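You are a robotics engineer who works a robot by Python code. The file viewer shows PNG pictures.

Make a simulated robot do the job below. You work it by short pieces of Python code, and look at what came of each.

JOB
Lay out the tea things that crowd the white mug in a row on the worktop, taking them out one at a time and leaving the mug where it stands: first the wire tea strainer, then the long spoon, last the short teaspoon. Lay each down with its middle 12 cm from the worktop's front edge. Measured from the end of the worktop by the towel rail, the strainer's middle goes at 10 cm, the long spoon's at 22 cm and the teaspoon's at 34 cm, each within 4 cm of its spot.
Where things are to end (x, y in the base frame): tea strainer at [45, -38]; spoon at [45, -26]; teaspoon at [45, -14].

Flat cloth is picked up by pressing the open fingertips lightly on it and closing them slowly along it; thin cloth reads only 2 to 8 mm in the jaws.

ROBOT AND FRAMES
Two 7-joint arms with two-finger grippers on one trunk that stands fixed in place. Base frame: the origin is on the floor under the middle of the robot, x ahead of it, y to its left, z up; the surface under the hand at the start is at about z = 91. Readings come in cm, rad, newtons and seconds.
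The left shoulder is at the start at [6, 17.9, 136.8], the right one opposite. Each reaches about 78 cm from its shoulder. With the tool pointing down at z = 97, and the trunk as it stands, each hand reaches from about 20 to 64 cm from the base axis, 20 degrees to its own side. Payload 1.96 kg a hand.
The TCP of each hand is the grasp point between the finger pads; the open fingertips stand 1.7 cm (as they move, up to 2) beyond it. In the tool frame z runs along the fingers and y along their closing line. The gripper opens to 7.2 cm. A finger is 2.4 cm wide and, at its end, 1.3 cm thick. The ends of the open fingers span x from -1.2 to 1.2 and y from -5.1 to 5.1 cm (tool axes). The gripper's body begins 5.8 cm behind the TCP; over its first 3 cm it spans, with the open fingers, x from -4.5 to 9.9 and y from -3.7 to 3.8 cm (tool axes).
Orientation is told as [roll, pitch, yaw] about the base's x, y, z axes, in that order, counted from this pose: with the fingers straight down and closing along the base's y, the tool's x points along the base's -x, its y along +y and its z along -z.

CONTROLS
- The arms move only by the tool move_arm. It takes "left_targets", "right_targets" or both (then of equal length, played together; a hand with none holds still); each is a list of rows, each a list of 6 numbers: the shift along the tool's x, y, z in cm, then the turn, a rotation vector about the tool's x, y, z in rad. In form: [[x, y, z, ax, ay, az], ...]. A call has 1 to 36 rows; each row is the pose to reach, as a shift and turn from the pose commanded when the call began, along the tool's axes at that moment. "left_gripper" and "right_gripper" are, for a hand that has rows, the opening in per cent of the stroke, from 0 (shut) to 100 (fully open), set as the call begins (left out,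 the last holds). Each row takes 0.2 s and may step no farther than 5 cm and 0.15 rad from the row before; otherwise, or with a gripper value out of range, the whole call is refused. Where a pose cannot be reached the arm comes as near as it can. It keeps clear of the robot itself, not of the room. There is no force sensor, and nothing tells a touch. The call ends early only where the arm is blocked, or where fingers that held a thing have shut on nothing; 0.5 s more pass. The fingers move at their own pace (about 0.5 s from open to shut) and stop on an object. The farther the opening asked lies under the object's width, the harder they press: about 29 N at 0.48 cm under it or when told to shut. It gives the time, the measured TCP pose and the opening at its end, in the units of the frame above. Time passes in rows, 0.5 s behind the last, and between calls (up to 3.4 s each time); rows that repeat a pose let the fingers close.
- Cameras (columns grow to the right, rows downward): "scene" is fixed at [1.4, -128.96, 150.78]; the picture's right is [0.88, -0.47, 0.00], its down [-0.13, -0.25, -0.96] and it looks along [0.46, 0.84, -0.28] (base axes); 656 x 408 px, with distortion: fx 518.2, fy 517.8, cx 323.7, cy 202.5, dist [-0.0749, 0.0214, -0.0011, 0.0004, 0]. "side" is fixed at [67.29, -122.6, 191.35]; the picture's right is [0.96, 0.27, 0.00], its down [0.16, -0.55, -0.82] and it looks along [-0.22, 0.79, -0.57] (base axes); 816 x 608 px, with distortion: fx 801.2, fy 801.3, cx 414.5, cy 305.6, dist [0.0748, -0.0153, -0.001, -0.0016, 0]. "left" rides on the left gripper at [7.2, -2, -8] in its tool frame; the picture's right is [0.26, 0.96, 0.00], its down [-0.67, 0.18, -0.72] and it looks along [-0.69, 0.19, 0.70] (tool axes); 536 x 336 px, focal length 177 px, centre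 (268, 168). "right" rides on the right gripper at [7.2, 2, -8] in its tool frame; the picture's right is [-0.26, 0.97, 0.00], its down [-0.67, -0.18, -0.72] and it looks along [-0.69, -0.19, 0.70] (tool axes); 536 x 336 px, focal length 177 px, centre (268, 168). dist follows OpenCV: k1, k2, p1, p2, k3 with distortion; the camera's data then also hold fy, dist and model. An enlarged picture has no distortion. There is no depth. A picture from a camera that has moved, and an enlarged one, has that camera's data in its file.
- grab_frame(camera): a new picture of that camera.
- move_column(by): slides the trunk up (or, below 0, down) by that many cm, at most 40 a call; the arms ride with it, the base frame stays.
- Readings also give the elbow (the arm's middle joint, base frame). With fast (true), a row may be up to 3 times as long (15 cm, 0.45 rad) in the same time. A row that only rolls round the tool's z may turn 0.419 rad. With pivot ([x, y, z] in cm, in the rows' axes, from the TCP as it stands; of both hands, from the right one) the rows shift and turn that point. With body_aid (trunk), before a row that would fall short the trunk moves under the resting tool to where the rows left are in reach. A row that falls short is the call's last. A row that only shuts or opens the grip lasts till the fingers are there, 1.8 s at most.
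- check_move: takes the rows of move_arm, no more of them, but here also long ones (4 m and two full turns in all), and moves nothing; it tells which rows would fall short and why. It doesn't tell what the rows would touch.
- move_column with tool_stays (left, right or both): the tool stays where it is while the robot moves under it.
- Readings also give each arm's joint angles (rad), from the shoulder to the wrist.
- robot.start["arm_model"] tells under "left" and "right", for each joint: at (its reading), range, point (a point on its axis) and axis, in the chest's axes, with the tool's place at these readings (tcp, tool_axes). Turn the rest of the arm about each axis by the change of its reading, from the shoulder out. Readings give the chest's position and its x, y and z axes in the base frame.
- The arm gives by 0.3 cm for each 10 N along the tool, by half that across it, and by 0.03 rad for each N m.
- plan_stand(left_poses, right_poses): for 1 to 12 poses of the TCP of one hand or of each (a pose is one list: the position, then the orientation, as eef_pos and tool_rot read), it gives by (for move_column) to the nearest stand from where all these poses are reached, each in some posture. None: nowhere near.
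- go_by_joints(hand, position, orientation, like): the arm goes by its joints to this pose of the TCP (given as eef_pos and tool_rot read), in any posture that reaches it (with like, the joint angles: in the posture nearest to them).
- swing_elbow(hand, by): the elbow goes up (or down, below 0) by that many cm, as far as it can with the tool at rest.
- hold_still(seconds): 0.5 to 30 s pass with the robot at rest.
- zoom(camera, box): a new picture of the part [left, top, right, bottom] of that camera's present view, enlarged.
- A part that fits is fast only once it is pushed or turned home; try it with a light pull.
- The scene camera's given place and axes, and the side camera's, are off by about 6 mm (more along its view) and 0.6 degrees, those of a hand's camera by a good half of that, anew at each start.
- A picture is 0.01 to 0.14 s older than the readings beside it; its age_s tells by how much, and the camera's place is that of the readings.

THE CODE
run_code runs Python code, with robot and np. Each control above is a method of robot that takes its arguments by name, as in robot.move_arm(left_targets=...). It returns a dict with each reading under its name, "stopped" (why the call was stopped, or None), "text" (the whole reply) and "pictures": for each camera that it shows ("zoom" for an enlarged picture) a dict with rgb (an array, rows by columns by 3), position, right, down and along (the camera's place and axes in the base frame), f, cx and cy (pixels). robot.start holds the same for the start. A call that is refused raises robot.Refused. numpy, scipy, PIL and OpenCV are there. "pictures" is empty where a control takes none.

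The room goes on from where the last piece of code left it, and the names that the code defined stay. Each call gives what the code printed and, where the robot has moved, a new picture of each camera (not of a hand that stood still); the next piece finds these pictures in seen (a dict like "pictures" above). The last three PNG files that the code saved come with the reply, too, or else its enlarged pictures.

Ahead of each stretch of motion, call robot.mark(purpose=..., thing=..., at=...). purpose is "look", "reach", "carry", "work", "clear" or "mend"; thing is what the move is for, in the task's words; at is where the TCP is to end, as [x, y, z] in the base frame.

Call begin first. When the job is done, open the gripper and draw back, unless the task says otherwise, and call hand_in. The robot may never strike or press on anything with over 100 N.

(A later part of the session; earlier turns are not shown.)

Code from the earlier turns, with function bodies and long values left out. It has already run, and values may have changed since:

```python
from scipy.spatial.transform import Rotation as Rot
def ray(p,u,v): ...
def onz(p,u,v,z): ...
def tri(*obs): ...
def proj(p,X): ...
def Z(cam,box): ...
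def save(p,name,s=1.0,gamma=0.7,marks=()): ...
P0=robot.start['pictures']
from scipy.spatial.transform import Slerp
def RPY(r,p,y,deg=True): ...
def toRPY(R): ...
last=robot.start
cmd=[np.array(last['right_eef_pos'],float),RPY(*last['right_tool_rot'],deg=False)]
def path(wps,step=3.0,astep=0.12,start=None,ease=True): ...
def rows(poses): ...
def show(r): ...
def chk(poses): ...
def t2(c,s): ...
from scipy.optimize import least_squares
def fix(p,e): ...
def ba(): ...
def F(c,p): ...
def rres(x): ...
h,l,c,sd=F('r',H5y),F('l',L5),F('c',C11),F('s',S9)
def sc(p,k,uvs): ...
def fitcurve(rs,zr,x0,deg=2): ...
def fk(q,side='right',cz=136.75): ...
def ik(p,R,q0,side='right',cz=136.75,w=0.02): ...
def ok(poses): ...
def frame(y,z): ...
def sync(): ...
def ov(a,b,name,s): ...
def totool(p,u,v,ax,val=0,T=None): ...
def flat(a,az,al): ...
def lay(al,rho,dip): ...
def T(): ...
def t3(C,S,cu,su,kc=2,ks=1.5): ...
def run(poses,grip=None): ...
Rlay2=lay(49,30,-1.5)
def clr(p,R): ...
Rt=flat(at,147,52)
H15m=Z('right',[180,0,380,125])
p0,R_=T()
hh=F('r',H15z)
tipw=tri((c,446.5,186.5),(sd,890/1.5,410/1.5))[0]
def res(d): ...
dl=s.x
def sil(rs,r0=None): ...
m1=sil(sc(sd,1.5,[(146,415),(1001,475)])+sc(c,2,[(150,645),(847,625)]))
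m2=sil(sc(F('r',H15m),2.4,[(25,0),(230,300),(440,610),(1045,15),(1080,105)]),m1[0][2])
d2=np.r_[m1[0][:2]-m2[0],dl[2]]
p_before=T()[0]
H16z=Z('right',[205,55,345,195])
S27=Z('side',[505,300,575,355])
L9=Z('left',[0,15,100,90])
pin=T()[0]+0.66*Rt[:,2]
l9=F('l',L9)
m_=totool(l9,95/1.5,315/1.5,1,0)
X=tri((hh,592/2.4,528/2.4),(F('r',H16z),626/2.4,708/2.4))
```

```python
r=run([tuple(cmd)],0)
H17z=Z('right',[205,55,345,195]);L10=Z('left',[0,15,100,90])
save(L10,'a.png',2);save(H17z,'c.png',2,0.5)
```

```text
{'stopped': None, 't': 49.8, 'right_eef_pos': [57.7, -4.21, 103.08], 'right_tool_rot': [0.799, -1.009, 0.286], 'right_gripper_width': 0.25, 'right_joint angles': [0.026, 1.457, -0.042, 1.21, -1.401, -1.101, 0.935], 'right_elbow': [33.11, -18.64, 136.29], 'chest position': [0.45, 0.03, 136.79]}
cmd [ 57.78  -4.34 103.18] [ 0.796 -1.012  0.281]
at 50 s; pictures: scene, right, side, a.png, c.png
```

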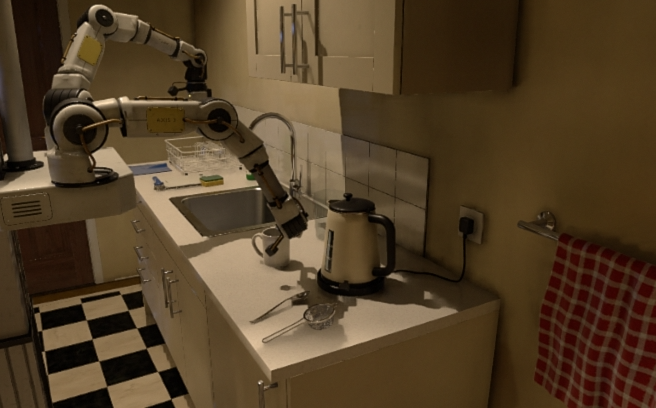

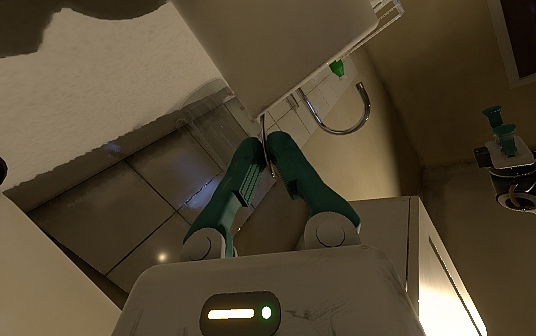

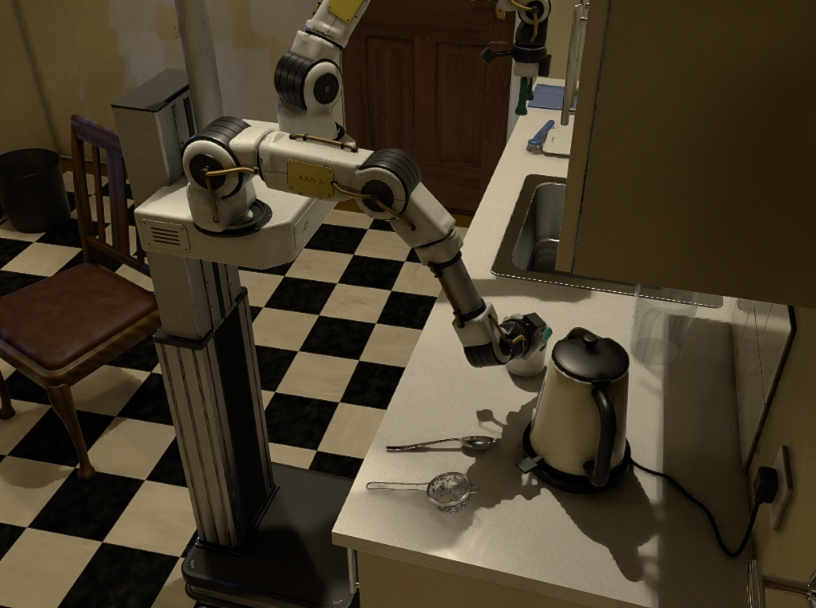

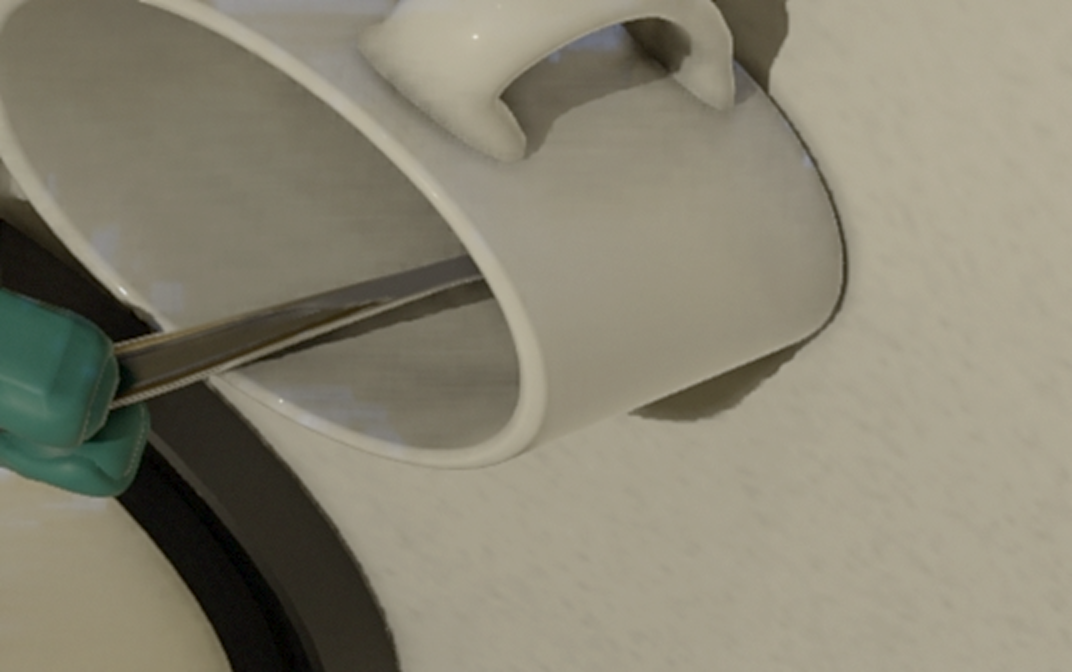

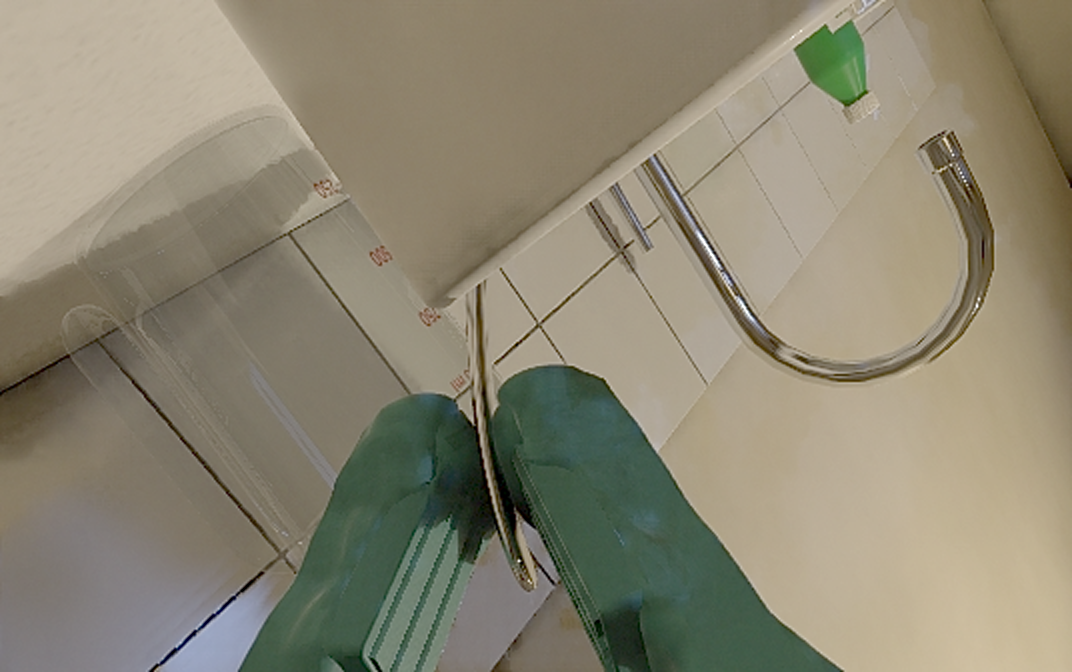

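```python
G=cmd[0].copy();tt=Rt.T@(np.array([55.3,1.9,92.3])-T()[0]);print(tt,np.degrees(np.arctan2(tt[0],tt[2]-.66)))
Rlt=Rot.from_euler('z',-3,degrees=True).as_matrix()@lay(52,28,0)
sl=Slerp([0,1],Rot.from_matrix([Rt,Rlt]))
wp=[(G+[-0.55,-0.6,3],Rt,1.3),(G+[-0.9,-1.2,8.5],Rt,1.8),(G+[-2.5,-2.2,12],Rt,2.2),([47.5,-12,113.5],sl(0.2).as_matrix()),([41.5,-15,106.5],sl(0.62).as_matrix()),([39,-14.3,99.5],Rlt)]
ps=path(wp,step=3,astep=0.125);print(len(ps))
q=last['right_joint angles']
for p,R in ps[::2]+[ps[-1],(np.array([39,-14.3,94]),Rlt)]:
    q,e=ik(p,R,q);X=p+R@tt;print(p.round(1),q.round(2),clr(p,R),X.round(1),np.hypot(X[0]-55,X[1]).round(1),fk(q)[2][3].round(0))
ok(ps+[(np.array([39,-14.3,94]),Rlt)])
```

```text
[9.46215612 0.85915493 8.30842671] 51.05078328047398
34
[ 57.6  -4.5 103.7] [ 0.03  1.44 -0.04  1.22 -1.4  -1.1   0.94] [4.1 6.4 1.8 6.2] [55.2  1.6 92.9] 1.7 [ 33. -19. 137.]
[ 57.2  -4.9 106.2] [ 0.03  1.34 -0.05  1.33 -1.4  -1.11  0.93] [4.4 5.5 2.7 8.8] [54.8  1.2 95.5] 1.2 [ 33. -19. 140.]
[ 57.   -5.3 109.6] [ 0.03  1.23 -0.06  1.44 -1.42 -1.12  0.94] [ 4.7  4.7  5.7 12.1] [54.6  0.8 98.8] 0.9 [ 33. -19. 143.]
[ 56.3  -5.9 113.7] [ 0.04  1.08 -0.07  1.56 -1.44 -1.13  0.97] [ 5.1  6.2  9.8 16.3] [ 53.9   0.2 103. ] 1.1 [ 31. -19. 146.]
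[ 53.9  -7.5 115.1] [ 0.03  0.99 -0.12  1.66 -1.53 -1.15  0.91] [ 6.3  8.5 11.2 17.9] [ 51.4  -2.5 103.7] 4.4 [ 30. -19. 149.]
[ 50.4 -10.  114.4] [ 0.02  0.93 -0.2   1.74 -1.69 -1.16  0.77] [ 8.3 10.5 10.8 18.3] [ 48.1  -7.3 102.3] 10.0 [ 30. -19. 150.]
[ 47.6 -12.  113.5] [-0.02  0.88 -0.26  1.81 -1.82 -1.12  0.63] [10.4 13.  10.1 18.8] [ 45.9 -11.5 101. ] 14.7 [ 29. -18. 152.]
[ 46.  -12.9 112.6] [-0.08  0.84 -0.31  1.84 -1.93 -1.04  0.51] [11.4 14.8 10.3 18.9] [ 45.3 -14.6 100.1] 17.5 [ 28. -17. 152.]
[ 44.6 -13.7 111.3] [-0.15  0.82 -0.34  1.88 -2.03 -0.92  0.41] [12.2 16.   9.8 17.5] [ 45.4 -17.4  99.3] 19.9 [ 28. -16. 153.]
[ 43.5 -14.3 110. ] [-0.23  0.8  -0.37  1.93 -2.1  -0.78  0.3 ] [13.1 16.4 11.  16.1] [ 45.9 -19.6  98.7] 21.6 [ 27. -14. 153.]
[ 42.6 -14.8 108.5] [-0.31  0.8  -0.38  1.99 -2.16 -0.61  0.2 ] [13.8 17.  12.1 14.8] [ 46.7 -21.2  98.5] 22.8 [ 27. -12. 153.]
[ 41.8 -15.  107.1] [-0.39  0.8  -0.38  2.05 -2.2  -0.43  0.12] [13.2 17.9 12.5 13.6] [ 47.8 -22.   98.5] 23.2 [ 27. -11. 153.]
[ 41.1 -15.  105.7] [-0.48  0.83 -0.36  2.1  -2.24 -0.22  0.05] [13.1 17.7 12.8 12.2] [ 48.8 -22.1  98.7] 23.0 [ 26.  -9. 153.]
[ 40.4 -15.  104.3] [-0.57  0.88 -0.35  2.14 -2.29 -0.02  0.01] [13.6 17.1 12.7 10.6] [ 49.8 -21.6  99. ] 22.2 [ 26.  -7. 152.]
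[ 39.9 -14.9 102.8] [-0.68  0.96 -0.36  2.17 -2.31  0.18 -0.02] [14.9 17.3 13.1  8.9] [ 50.6 -20.5  99.3] 21.0 [ 25.  -4. 150.]
[ 39.4 -14.7 101.4] [-0.82  1.09 -0.37  2.17 -2.28  0.35 -0.06] [16.8 18.4 12.1  7.1] [ 51.2 -18.9  99.4] 19.2 [ 24.  -0. 147.]
[ 39.1 -14.4  99.9] [-0.95  1.23 -0.39  2.15 -2.21  0.5  -0.12] [18.5 20.3 11.1  5.3] [ 51.5 -16.7  99.3] 17.0 [ 23.   3. 143.]
[ 39.  -14.3  99.5] [-0.98  1.27 -0.39  2.14 -2.19  0.53 -0.13] [18.8 20.7 11.1  4.9] [ 51.5 -16.1  99.3] 16.4 [ 22.   4. 142.]
[ 39.  -14.3  94. ] [-0.96  1.47 -0.34  1.96 -2.14  0.55 -0.13] [17.6 21.9 11.1 -0.6] [ 51.5 -16.1  93.8] 16.4 [ 23.   4. 136.]
every row is in reach
at 50 s; pictures: scene, side
```

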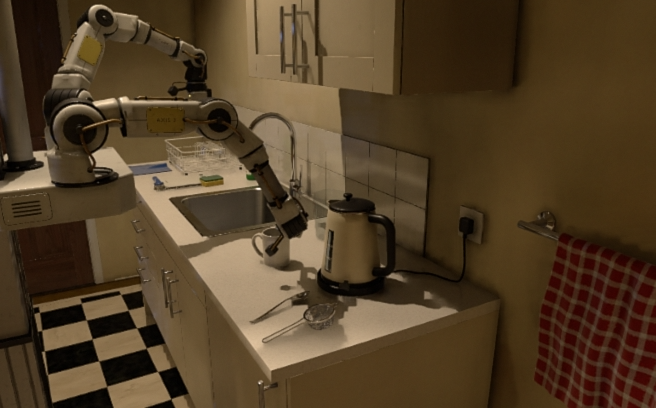

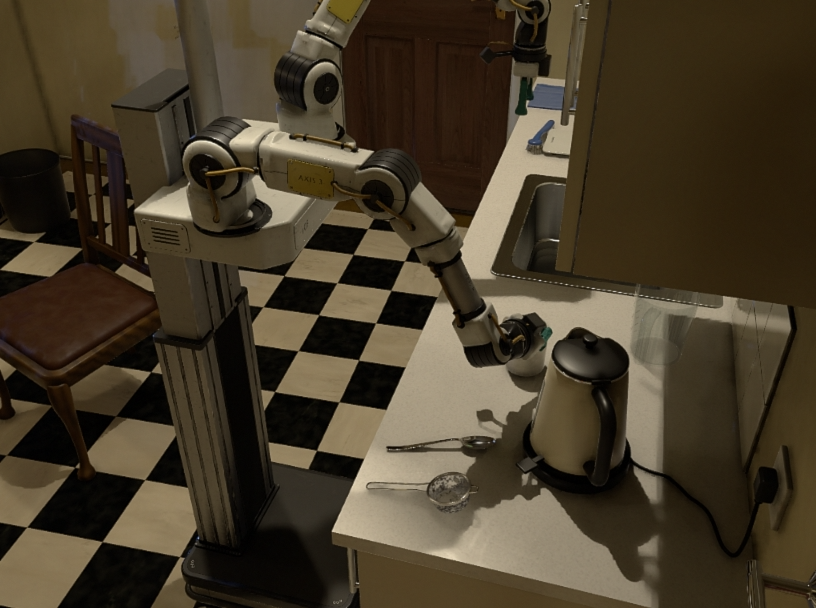

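```python
Rlt=lay(52,28,0)
sl=Slerp([0,1],Rot.from_matrix([Rt,Rlay2]))
wp=[(G+[-0.55,-0.6,3],Rt,1.3),(G+[-0.9,-1.2,8.5],Rt,1.8),(G+[-2.3,-2.6,11.8],Rt,2.2),([48,-14.5,110.5],sl(0.3).as_matrix()),([42.3,-16.5,104],sl(0.66).as_matrix()),([39,-14.3,99],Rlt)]
ps=path(wp,step=3,astep=0.13);print(len(ps))
q=last['right_joint angles']
for p,R in ps[::2]+[ps[-1],(np.array([39,-14.3,94]),Rlt)]:
    q,e=ik(p,R,q);X=p+R@tt;print(p.round(1),q.round(2),clr(p,R),X.round(1),np.hypot(X[0]-55,X[1]).round(1),fk(q)[2][3].round(0))
ok(ps+[(np.array([39,-14.3,94]),Rlt)])
```

```text
33
[ 57.6  -4.5 103.7] [ 0.03  1.44 -0.04  1.22 -1.4  -1.1   0.94] [4.1 6.4 1.8 6.2] [55.2  1.6 92.9] 1.7 [ 33. -19. 137.]
[ 57.2  -5.  106.3] [ 0.03  1.34 -0.05  1.33 -1.4  -1.11  0.93] [4.4 5.5 2.7 8.8] [54.8  1.2 95.5] 1.2 [ 33. -19. 140.]
[ 57.   -5.3 109.7] [ 0.03  1.22 -0.06  1.44 -1.42 -1.12  0.95] [ 4.8  4.7  5.8 12.2] [54.6  0.8 98.9] 0.9 [ 33. -19. 143.]
[ 56.3  -6.1 113.8] [ 0.04  1.08 -0.07  1.56 -1.44 -1.14  0.97] [ 5.   6.3  9.9 16.3] [ 53.9  -0.  103. ] 1.1 [ 31. -19. 147.]
[ 54.4  -8.1 114.8] [ 0.1   1.03 -0.06  1.71 -1.36 -1.19  0.94] [ 6.3  7.3 10.8 17.1] [ 52.2  -0.7 104.8] 2.9 [ 31. -21. 148.]
[ 52.2 -10.5 113.7] [ 0.2   1.06 -0.01  1.83 -1.23 -1.28  0.92] [ 8.5  8.2  9.5 16. ] [ 50.7  -1.3 105.2] 4.5 [ 31. -23. 147.]
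[ 50.  -12.9 112.1] [ 0.3   1.12  0.03  1.92 -1.12 -1.38  0.91] [ 9.1 10.8  9.  14.9] [ 49.6  -2.2 105.4] 5.8 [ 31. -25. 145.]
[ 48.1 -14.5 110.6] [ 0.39  1.2   0.08  1.99 -1.   -1.46  0.93] [10.3 13.7 10.9 14.4] [ 49.2  -2.9 105.7] 6.5 [ 31. -27. 143.]
[ 46.5 -15.2 109.1] [ 0.46  1.29  0.15  2.05 -0.89 -1.53  0.97] [11.7 15.4 10.8 13.6] [ 49.4  -3.3 106.1] 6.5 [ 30. -29. 141.]
[ 45.1 -15.8 107.6] [ 0.53  1.38  0.22  2.08 -0.77 -1.58  1.01] [13.2 17.  12.2 12.2] [ 49.8  -4.2 106.3] 6.6 [ 30. -31. 139.]
[ 43.8 -16.2 106. ] [ 0.6   1.47  0.3   2.11 -0.66 -1.63  1.07] [14.6 18.7 13.5 11.2] [ 50.5  -5.5 106.2] 7.1 [ 29. -32. 136.]
[ 42.7 -16.5 104.5] [ 0.67  1.57  0.38  2.13 -0.55 -1.66  1.13] [15.5 19.9 14.4  9.8] [ 51.1  -7.2 105.8] 8.2 [ 28. -34. 134.]
[ 41.7 -16.5 103.2] [ 0.74  1.65  0.48  2.15 -0.43 -1.66  1.18] [16.3 21.1 14.5  8.5] [ 51.8  -9.  105.1] 9.6 [ 27. -35. 132.]
[ 40.9 -16.2 102. ] [ 0.81  1.74  0.57  2.16 -0.3  -1.66  1.23] [16.8 22.5 13.4  7.1] [ 52.2 -10.9 103.9] 11.3 [ 25. -35. 129.]
[ 40.1 -15.7 100.8] [ 0.88  1.83  0.67  2.16 -0.17 -1.66  1.28] [17.4 22.9 12.3  6. ] [ 52.3 -12.8 102.3] 13.1 [ 24. -36. 127.]
[ 39.4 -15.   99.8] [ 0.94  1.93  0.77  2.15 -0.04 -1.65  1.32] [18.1 21.6 11.5  5. ] [ 52.  -14.4 100.4] 14.7 [ 22. -36. 125.]
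[ 39.  -14.3  99. ] [ 0.99  2.    0.84  2.14  0.06 -1.64  1.35] [18.6 20.8 11.1  4.4] [ 51.6 -15.4  98.8] 15.8 [ 21. -36. 123.]
[ 39.  -14.3  99. ] [ 0.99  2.    0.84  2.14  0.06 -1.64  1.35] [18.6 20.8 11.1  4.4] [ 51.6 -15.4  98.8] 15.8 [ 21. -36. 123.]
[ 39.  -14.3  94. ] [ 0.95  2.08  0.77  1.97 -0.   -1.56  1.41] [17.7 22.  11.1 -0.6] [ 51.6 -15.4  93.8] 15.8 [ 21. -35. 122.]
every row is in reach
at 50 s; pictures: scene, side
```

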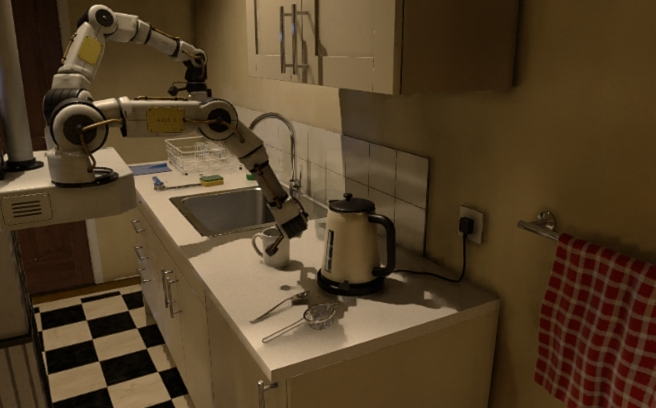

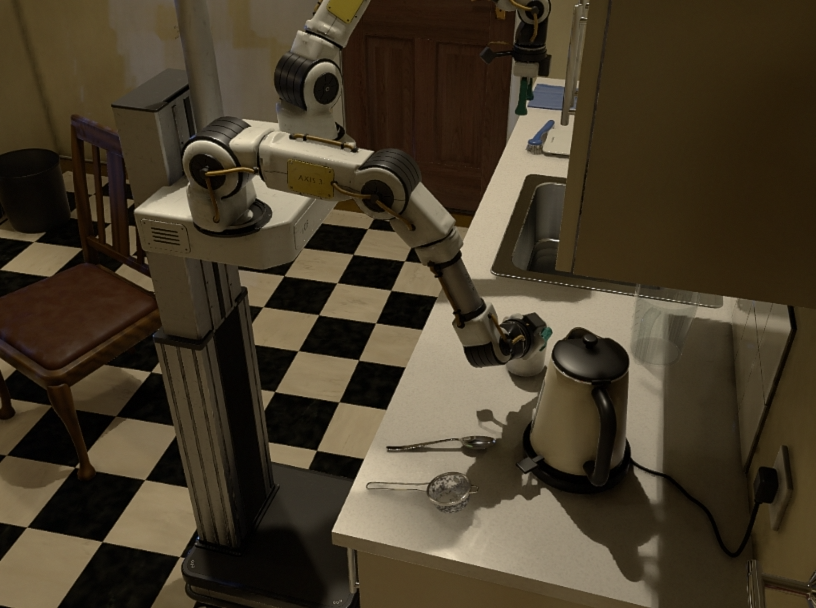

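```python
Sx=Z('side',[130,100,370,280]);Cx=Z('scene',[0,130,160,240]);save(Sx,'a.png',1.3);save(Cx,'b.png',1.6)
for uv in [(293,221),(354,141),(252,241),(135,213)]: print(onz(F('s',P0['side']),*uv,124.5).round(1))
print(tri((F('s',P0['side']),293,222),(F('c',P0['scene']),133,175)),tri((F('s',P0['side']),292,258),(F('c',P0['scene']),135,206)))
for yaw,rho in [(0,28),(10,28),(10,22),(16,24)]:
    Rl_=Rot.from_euler('z',yaw,degrees=True).as_matrix()@lay(52,rho,0)
    w2=wp[:-1]+[([39,-14.3-0.1*yaw,99],Rl_)]
    q=last['right_joint angles']
    for p,R in path(w2,step=3,astep=0.13): q,e=ik(p,R,q)
    e1=fk(q)[2][3].round(1);q2,e=ik(p-[0,0,5],R,q)
    print(yaw,rho,q.round(2),e1,fk(q2)[2][3].round(1))
```

```text
[ 14.9 -12.8 124.5]
[ 13.9  21.7 124.5]
[ 11.1 -20.8 124.5]
[-12.1 -17.6 124.5]
(array([ 15.92, -14.88, 125.42]), [0.16, 0.16]) (array([ 15.51, -15.85, 118.84]), [0.2, 0.2])
0 28 [ 0.99  2.    0.84  2.14  0.06 -1.64  1.35] [ 21.3 -36.  123.5] [ 21.2 -34.6 121.6]
10 28 [ 1.    1.84  0.75  2.2   0.04 -1.47  1.36] [ 21.8 -37.8 127.1] [ 21.9 -36.2 124.6]
10 22 [ 1.04  1.8   0.75  2.23  0.07 -1.36  1.41] [ 21.2 -38.7 128.2] [ 21.4 -37.3 125.6]
16 24 [ 1.02  1.72  0.7   2.24  0.03 -1.28  1.41] [ 21.8 -39.  130.2] [ 22.  -37.6 127.1]
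at 50 s; pictures: a.png, b.png
```

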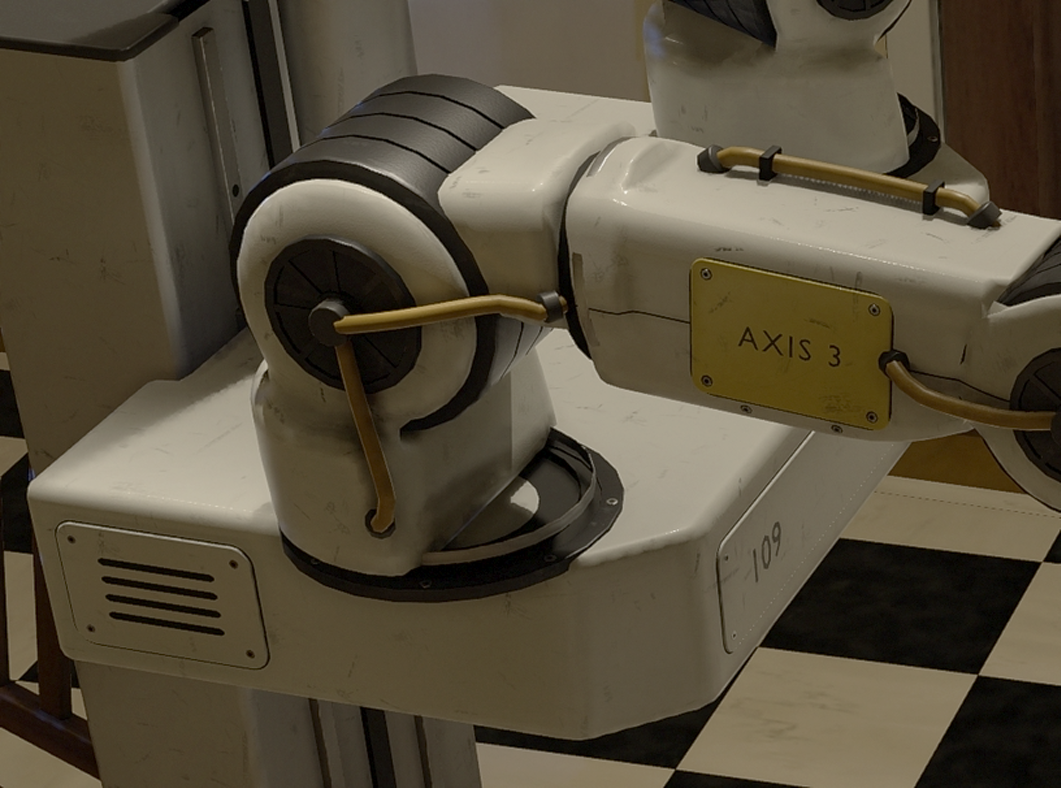

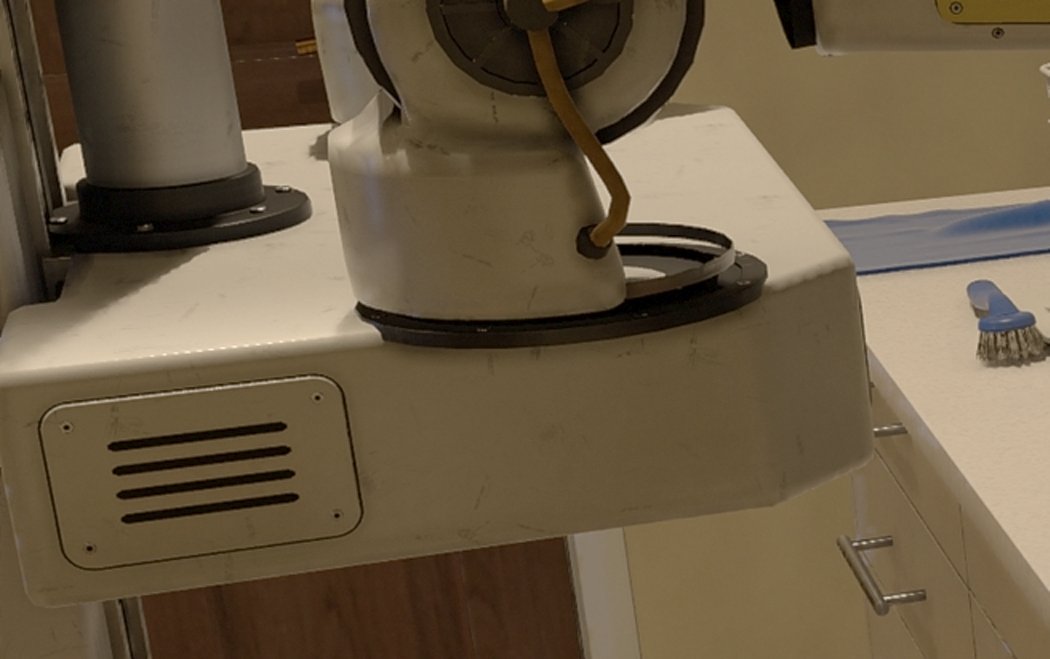

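```python
Rz3=Rot.from_euler('z',3,degrees=True).as_matrix()
Rlt=Rz3@lay(52,24,0)
wp=wp[:3]+[([47.5,-15.5,111],sl(0.3).as_matrix()),([42.3,-17,104.5],sl(0.66).as_matrix()),([39,-14.3,98.5],Rlt)]
ps=path(wp,step=3,astep=0.13);print(len(ps))
robot.mark(purpose='carry',thing='short teaspoon',at=[39,-14.3,93.9])
if ok(ps):
    r=run(ps)
    H18=robot.grab_frame(camera='right')['pictures']['right']
    C28=Z('scene',[200,225,320,315]);S28=Z('side',[380,345,530,455])
    save(C28,'a.png',2);save(S28,'b.png',1.5);save(H18,'c.png',2,0.6)
```

```text
33
every row is in reach
{'stopped': None, 't': 56.9, 'right_eef_pos': [38.99, -14.24, 98.3], 'right_tool_rot': [0.513, 0.599, -2.781], 'right_gripper_width': 0.25, 'right_joint angles': [0.998, 1.932, 0.799, 2.164, 0.07, -1.524, 1.41], 'right_elbow': [21.47, -37.11, 124.94], 'chest position': [0.2, 0.22, 136.72]}
cmd [ 39.  -14.3  98.5] [ 0.514  0.597 -2.782]
at 57 s; pictures: scene, right, side, a.png, b.png, c.png
```

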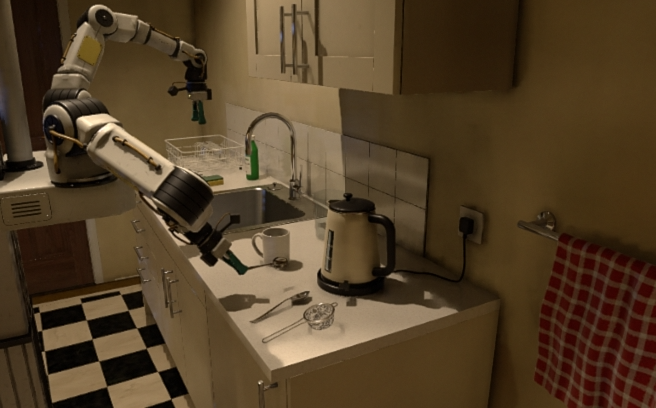

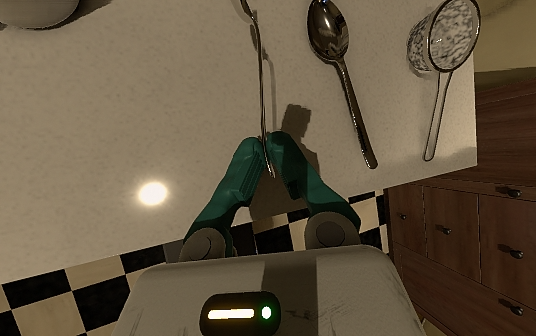

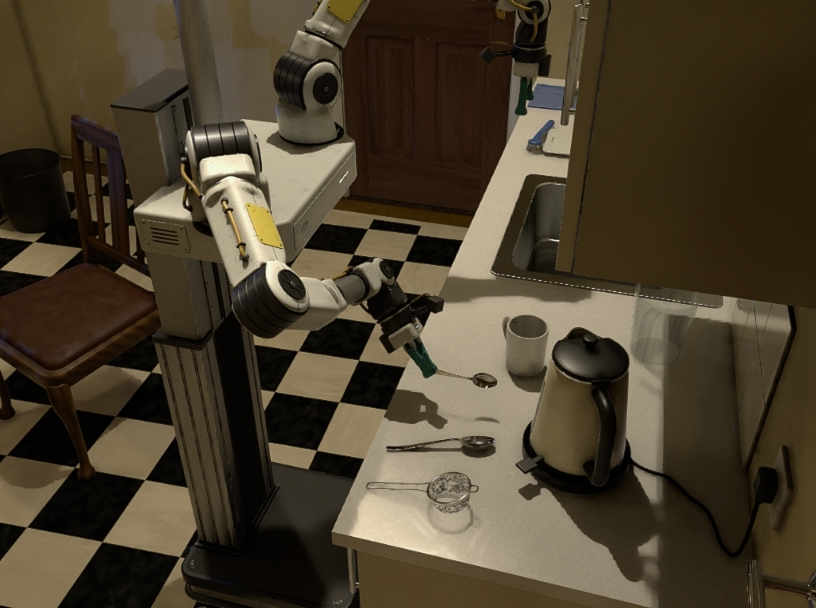

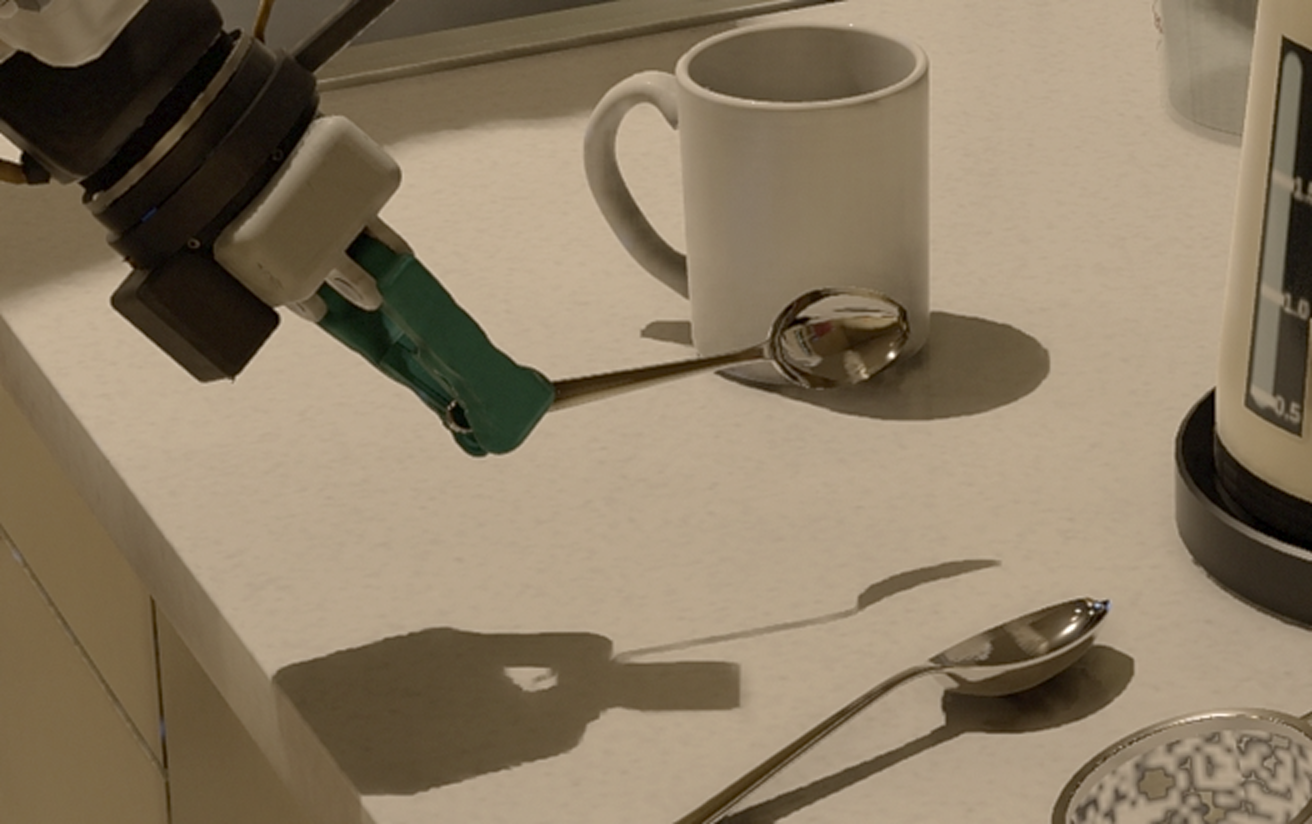

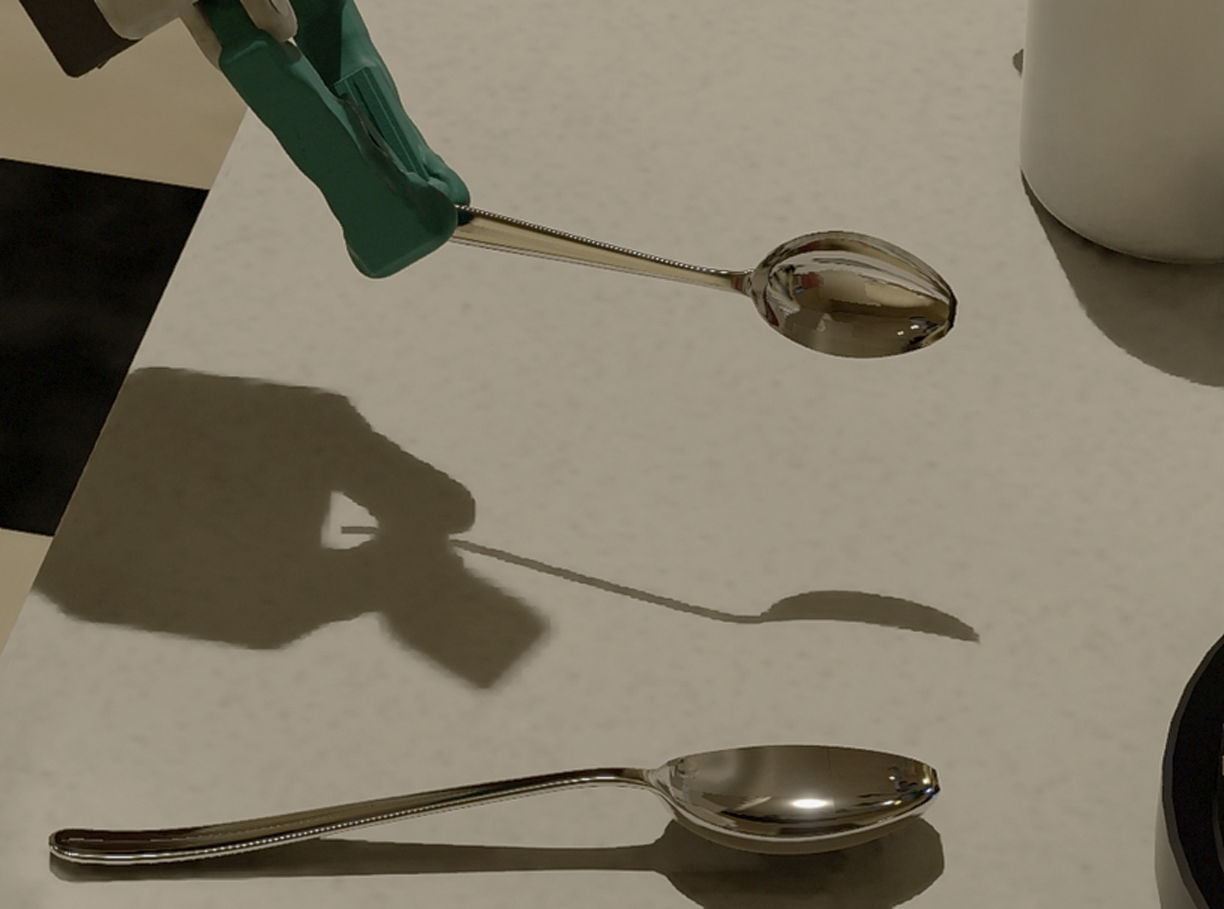

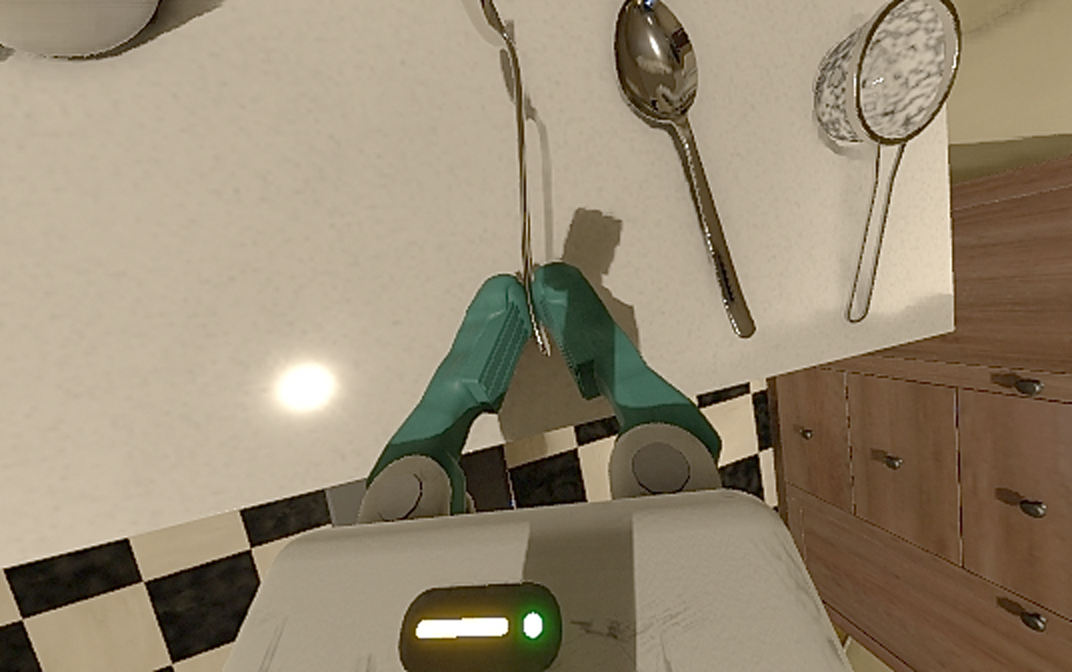

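```python
for n,cu,su in [('neck',(768,350),(750,283)),('tip',(908,326),(955,312)),('low edge',(828,389),(848,356)),('top edge',(835,288),(855,234)),('finger',(500,454),(380,277)),('shadow tip',(997,563),(978,638)),('block',(218,381),(80,76))]:
    print(n,t3(C28,S28,cu,su))
Rlt2=Rz3@lay(52,24,1.5)
ok(path([([39.1,-14.3,94.1],Rlt2)],step=1.5))
```

```text
neck (array([ 47.49, -14.87,  98.5 ]), [0.02, 0.02])
tip (array([ 51.98, -14.39,  98.21]), [0.09, 0.09])
low edge (array([ 49.61, -14.3 ,  96.56]), [0.09, 0.09])
top edge (array([ 49.7 , -14.42,  99.87]), [0.13, 0.13])
finger (array([ 39.3 , -15.47,  97.33]), [0.0, 0.0])
shadow tip (array([ 53.39, -17.22,  91.59]), [0.02, 0.02])
block (array([ 32.03, -14.19, 100.5 ]), [0.01, 0.01])
every row is in reach
at 57 s; pictures: scene, side
```

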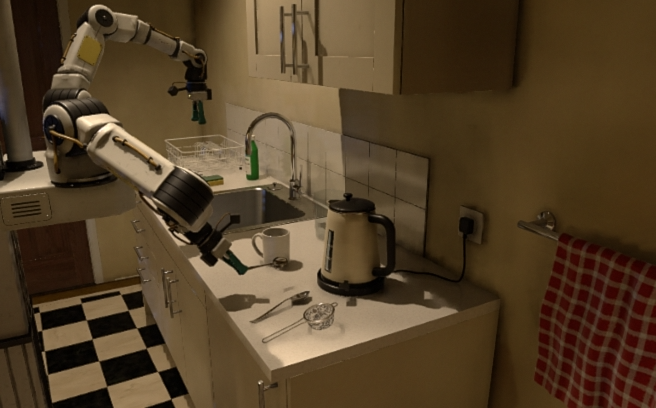

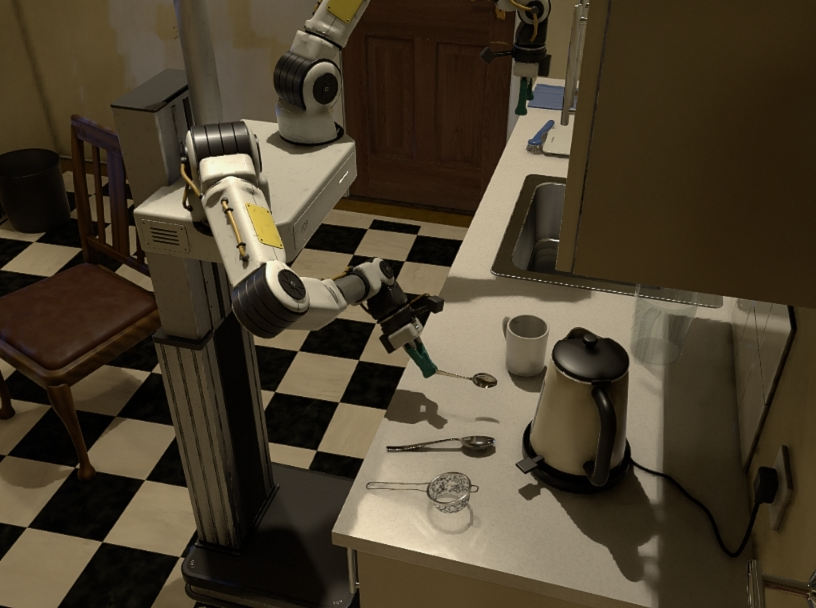

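```python
Rlt2=Rz3@lay(52,24,4.0)
ps=path([([39.05,-13.9,95.3],Rlt2,1.8),([39.05,-13.9,94.05],Rlt2,0.8)])
if ok(ps):
    r=run(ps)
    C29=Z('scene',[205,245,315,315]);S29=Z('side',[385,365,525,445])
    save(C29,'a.png',2);save(S29,'b.png',1.5)
```

```text
every row is in reach
{'stopped': None, 't': 58.2, 'right_eef_pos': [39.16, -13.64, 93.93], 'right_tool_rot': [0.488, 0.532, -2.798], 'right_gripper_width': 0.25, 'right_joint angles': [0.948, 2.007, 0.78, 2.014, 0.099, -1.45, 1.403], 'right_elbow': [21.78, -35.52, 123.46], 'chest position': [0.2, 0.22, 136.72]}
cmd [ 39.05 -13.9   94.05] [ 0.49   0.531 -2.795]
at 58 s; pictures: scene, right, side, a.png, b.png
```

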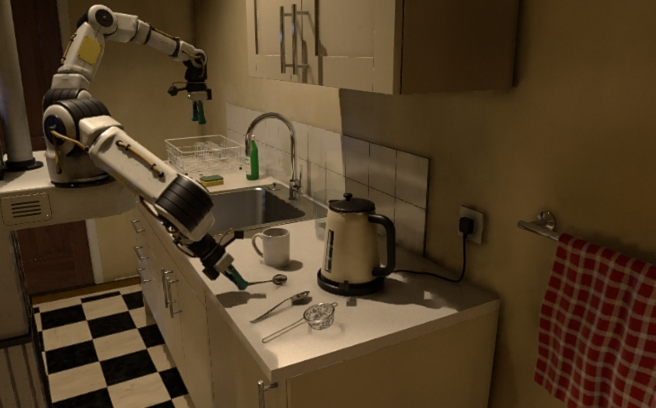

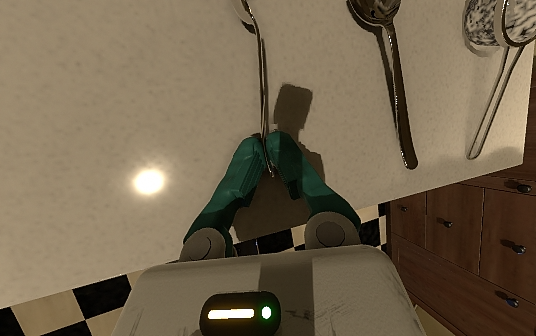

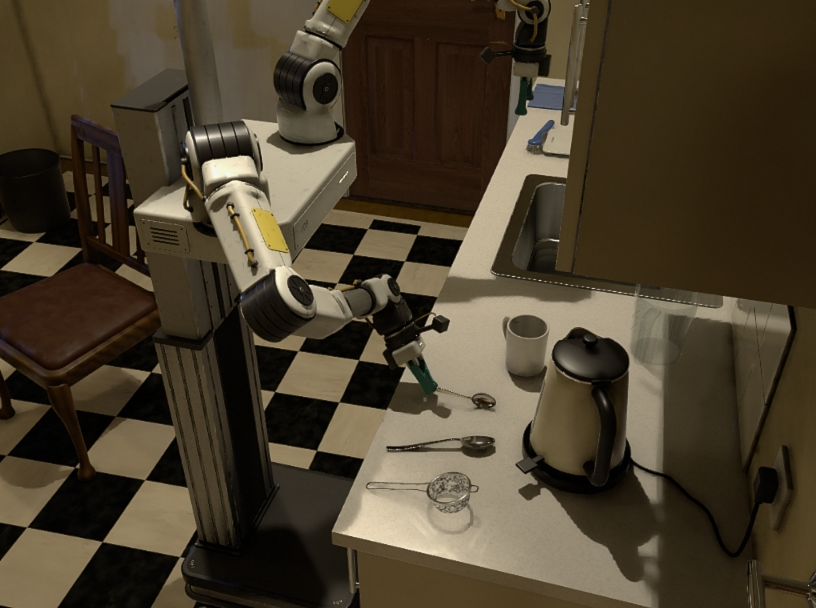

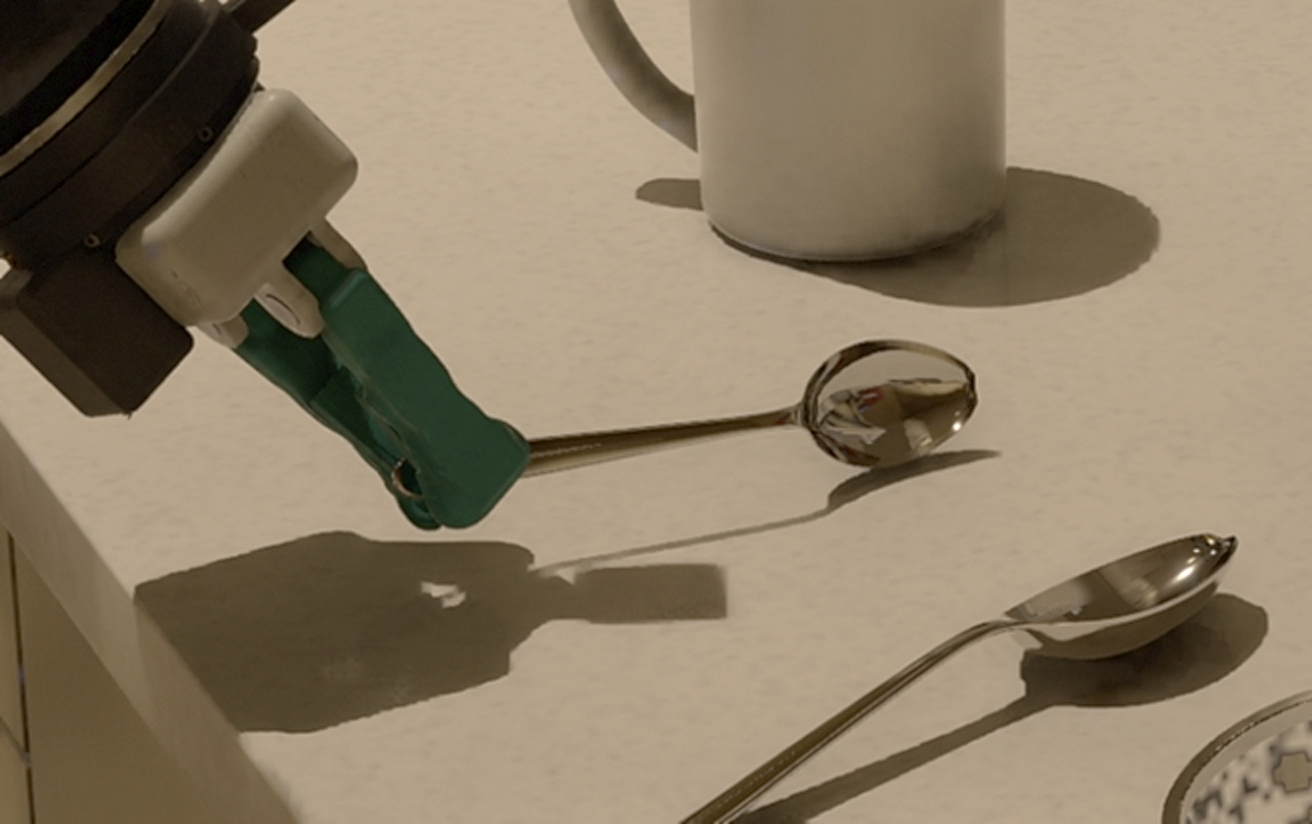

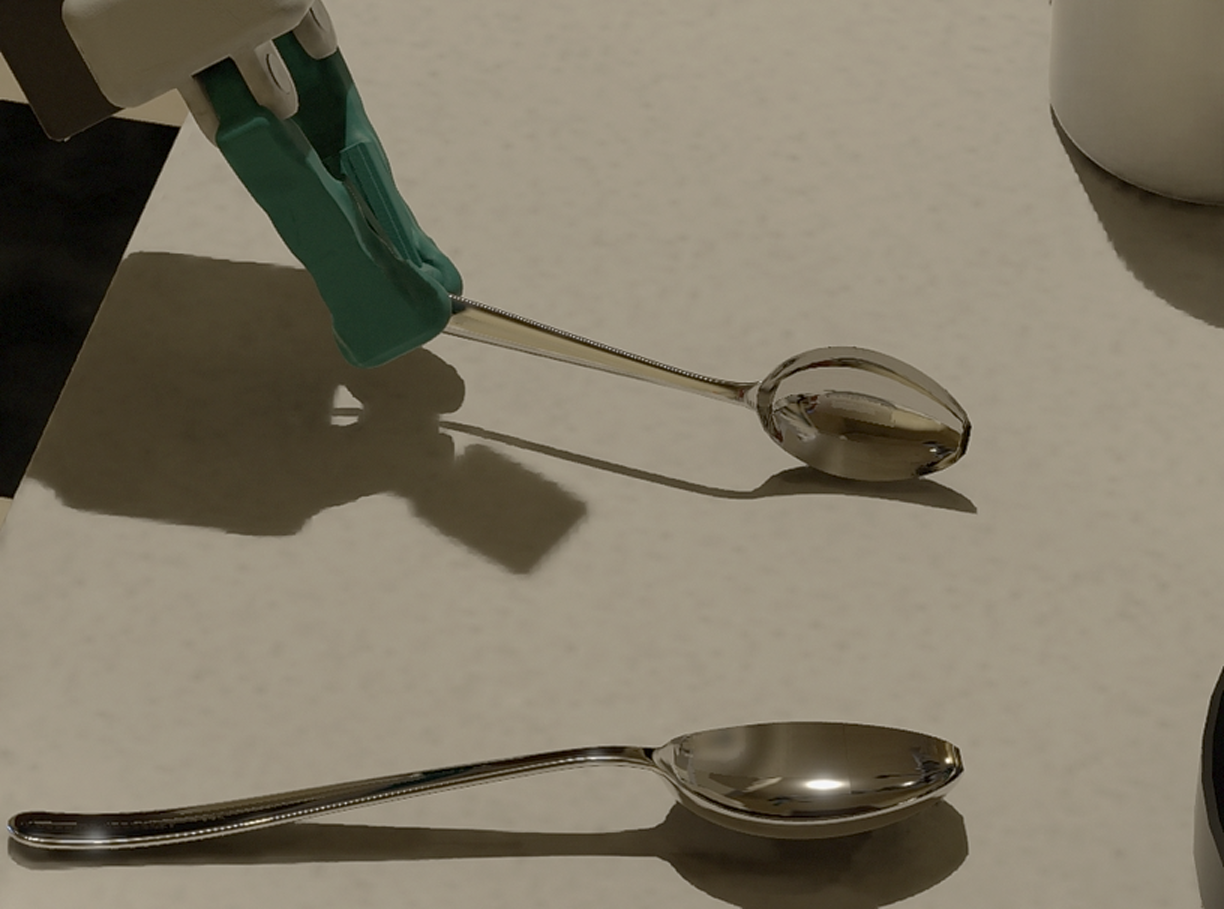

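```python
robot.mark(purpose='clear',thing='short teaspoon',at=[38,-14,108])
r=run([tuple(cmd)],22)
C30=Z('scene',[205,245,315,315]);S30=Z('side',[385,365,525,445])
save(C30,'a.png',2);save(S30,'b.png',1.5)
```

```text
{'stopped': None, 't': 59.4, 'right_eef_pos': [39.12, -13.62, 93.97], 'right_tool_rot': [0.486, 0.532, -2.798], 'right_gripper_width': 1.6, 'right_joint angles': [0.948, 2.007, 0.78, 2.016, 0.099, -1.452, 1.403], 'right_elbow': [21.58, -35.51, 123.27], 'chest position': [0.2, 0.23, 136.72]}
cmd [ 39.05 -13.9   94.05] [ 0.49   0.531 -2.795]
at 59 s; pictures: scene, right, side, a.png, b.png
```

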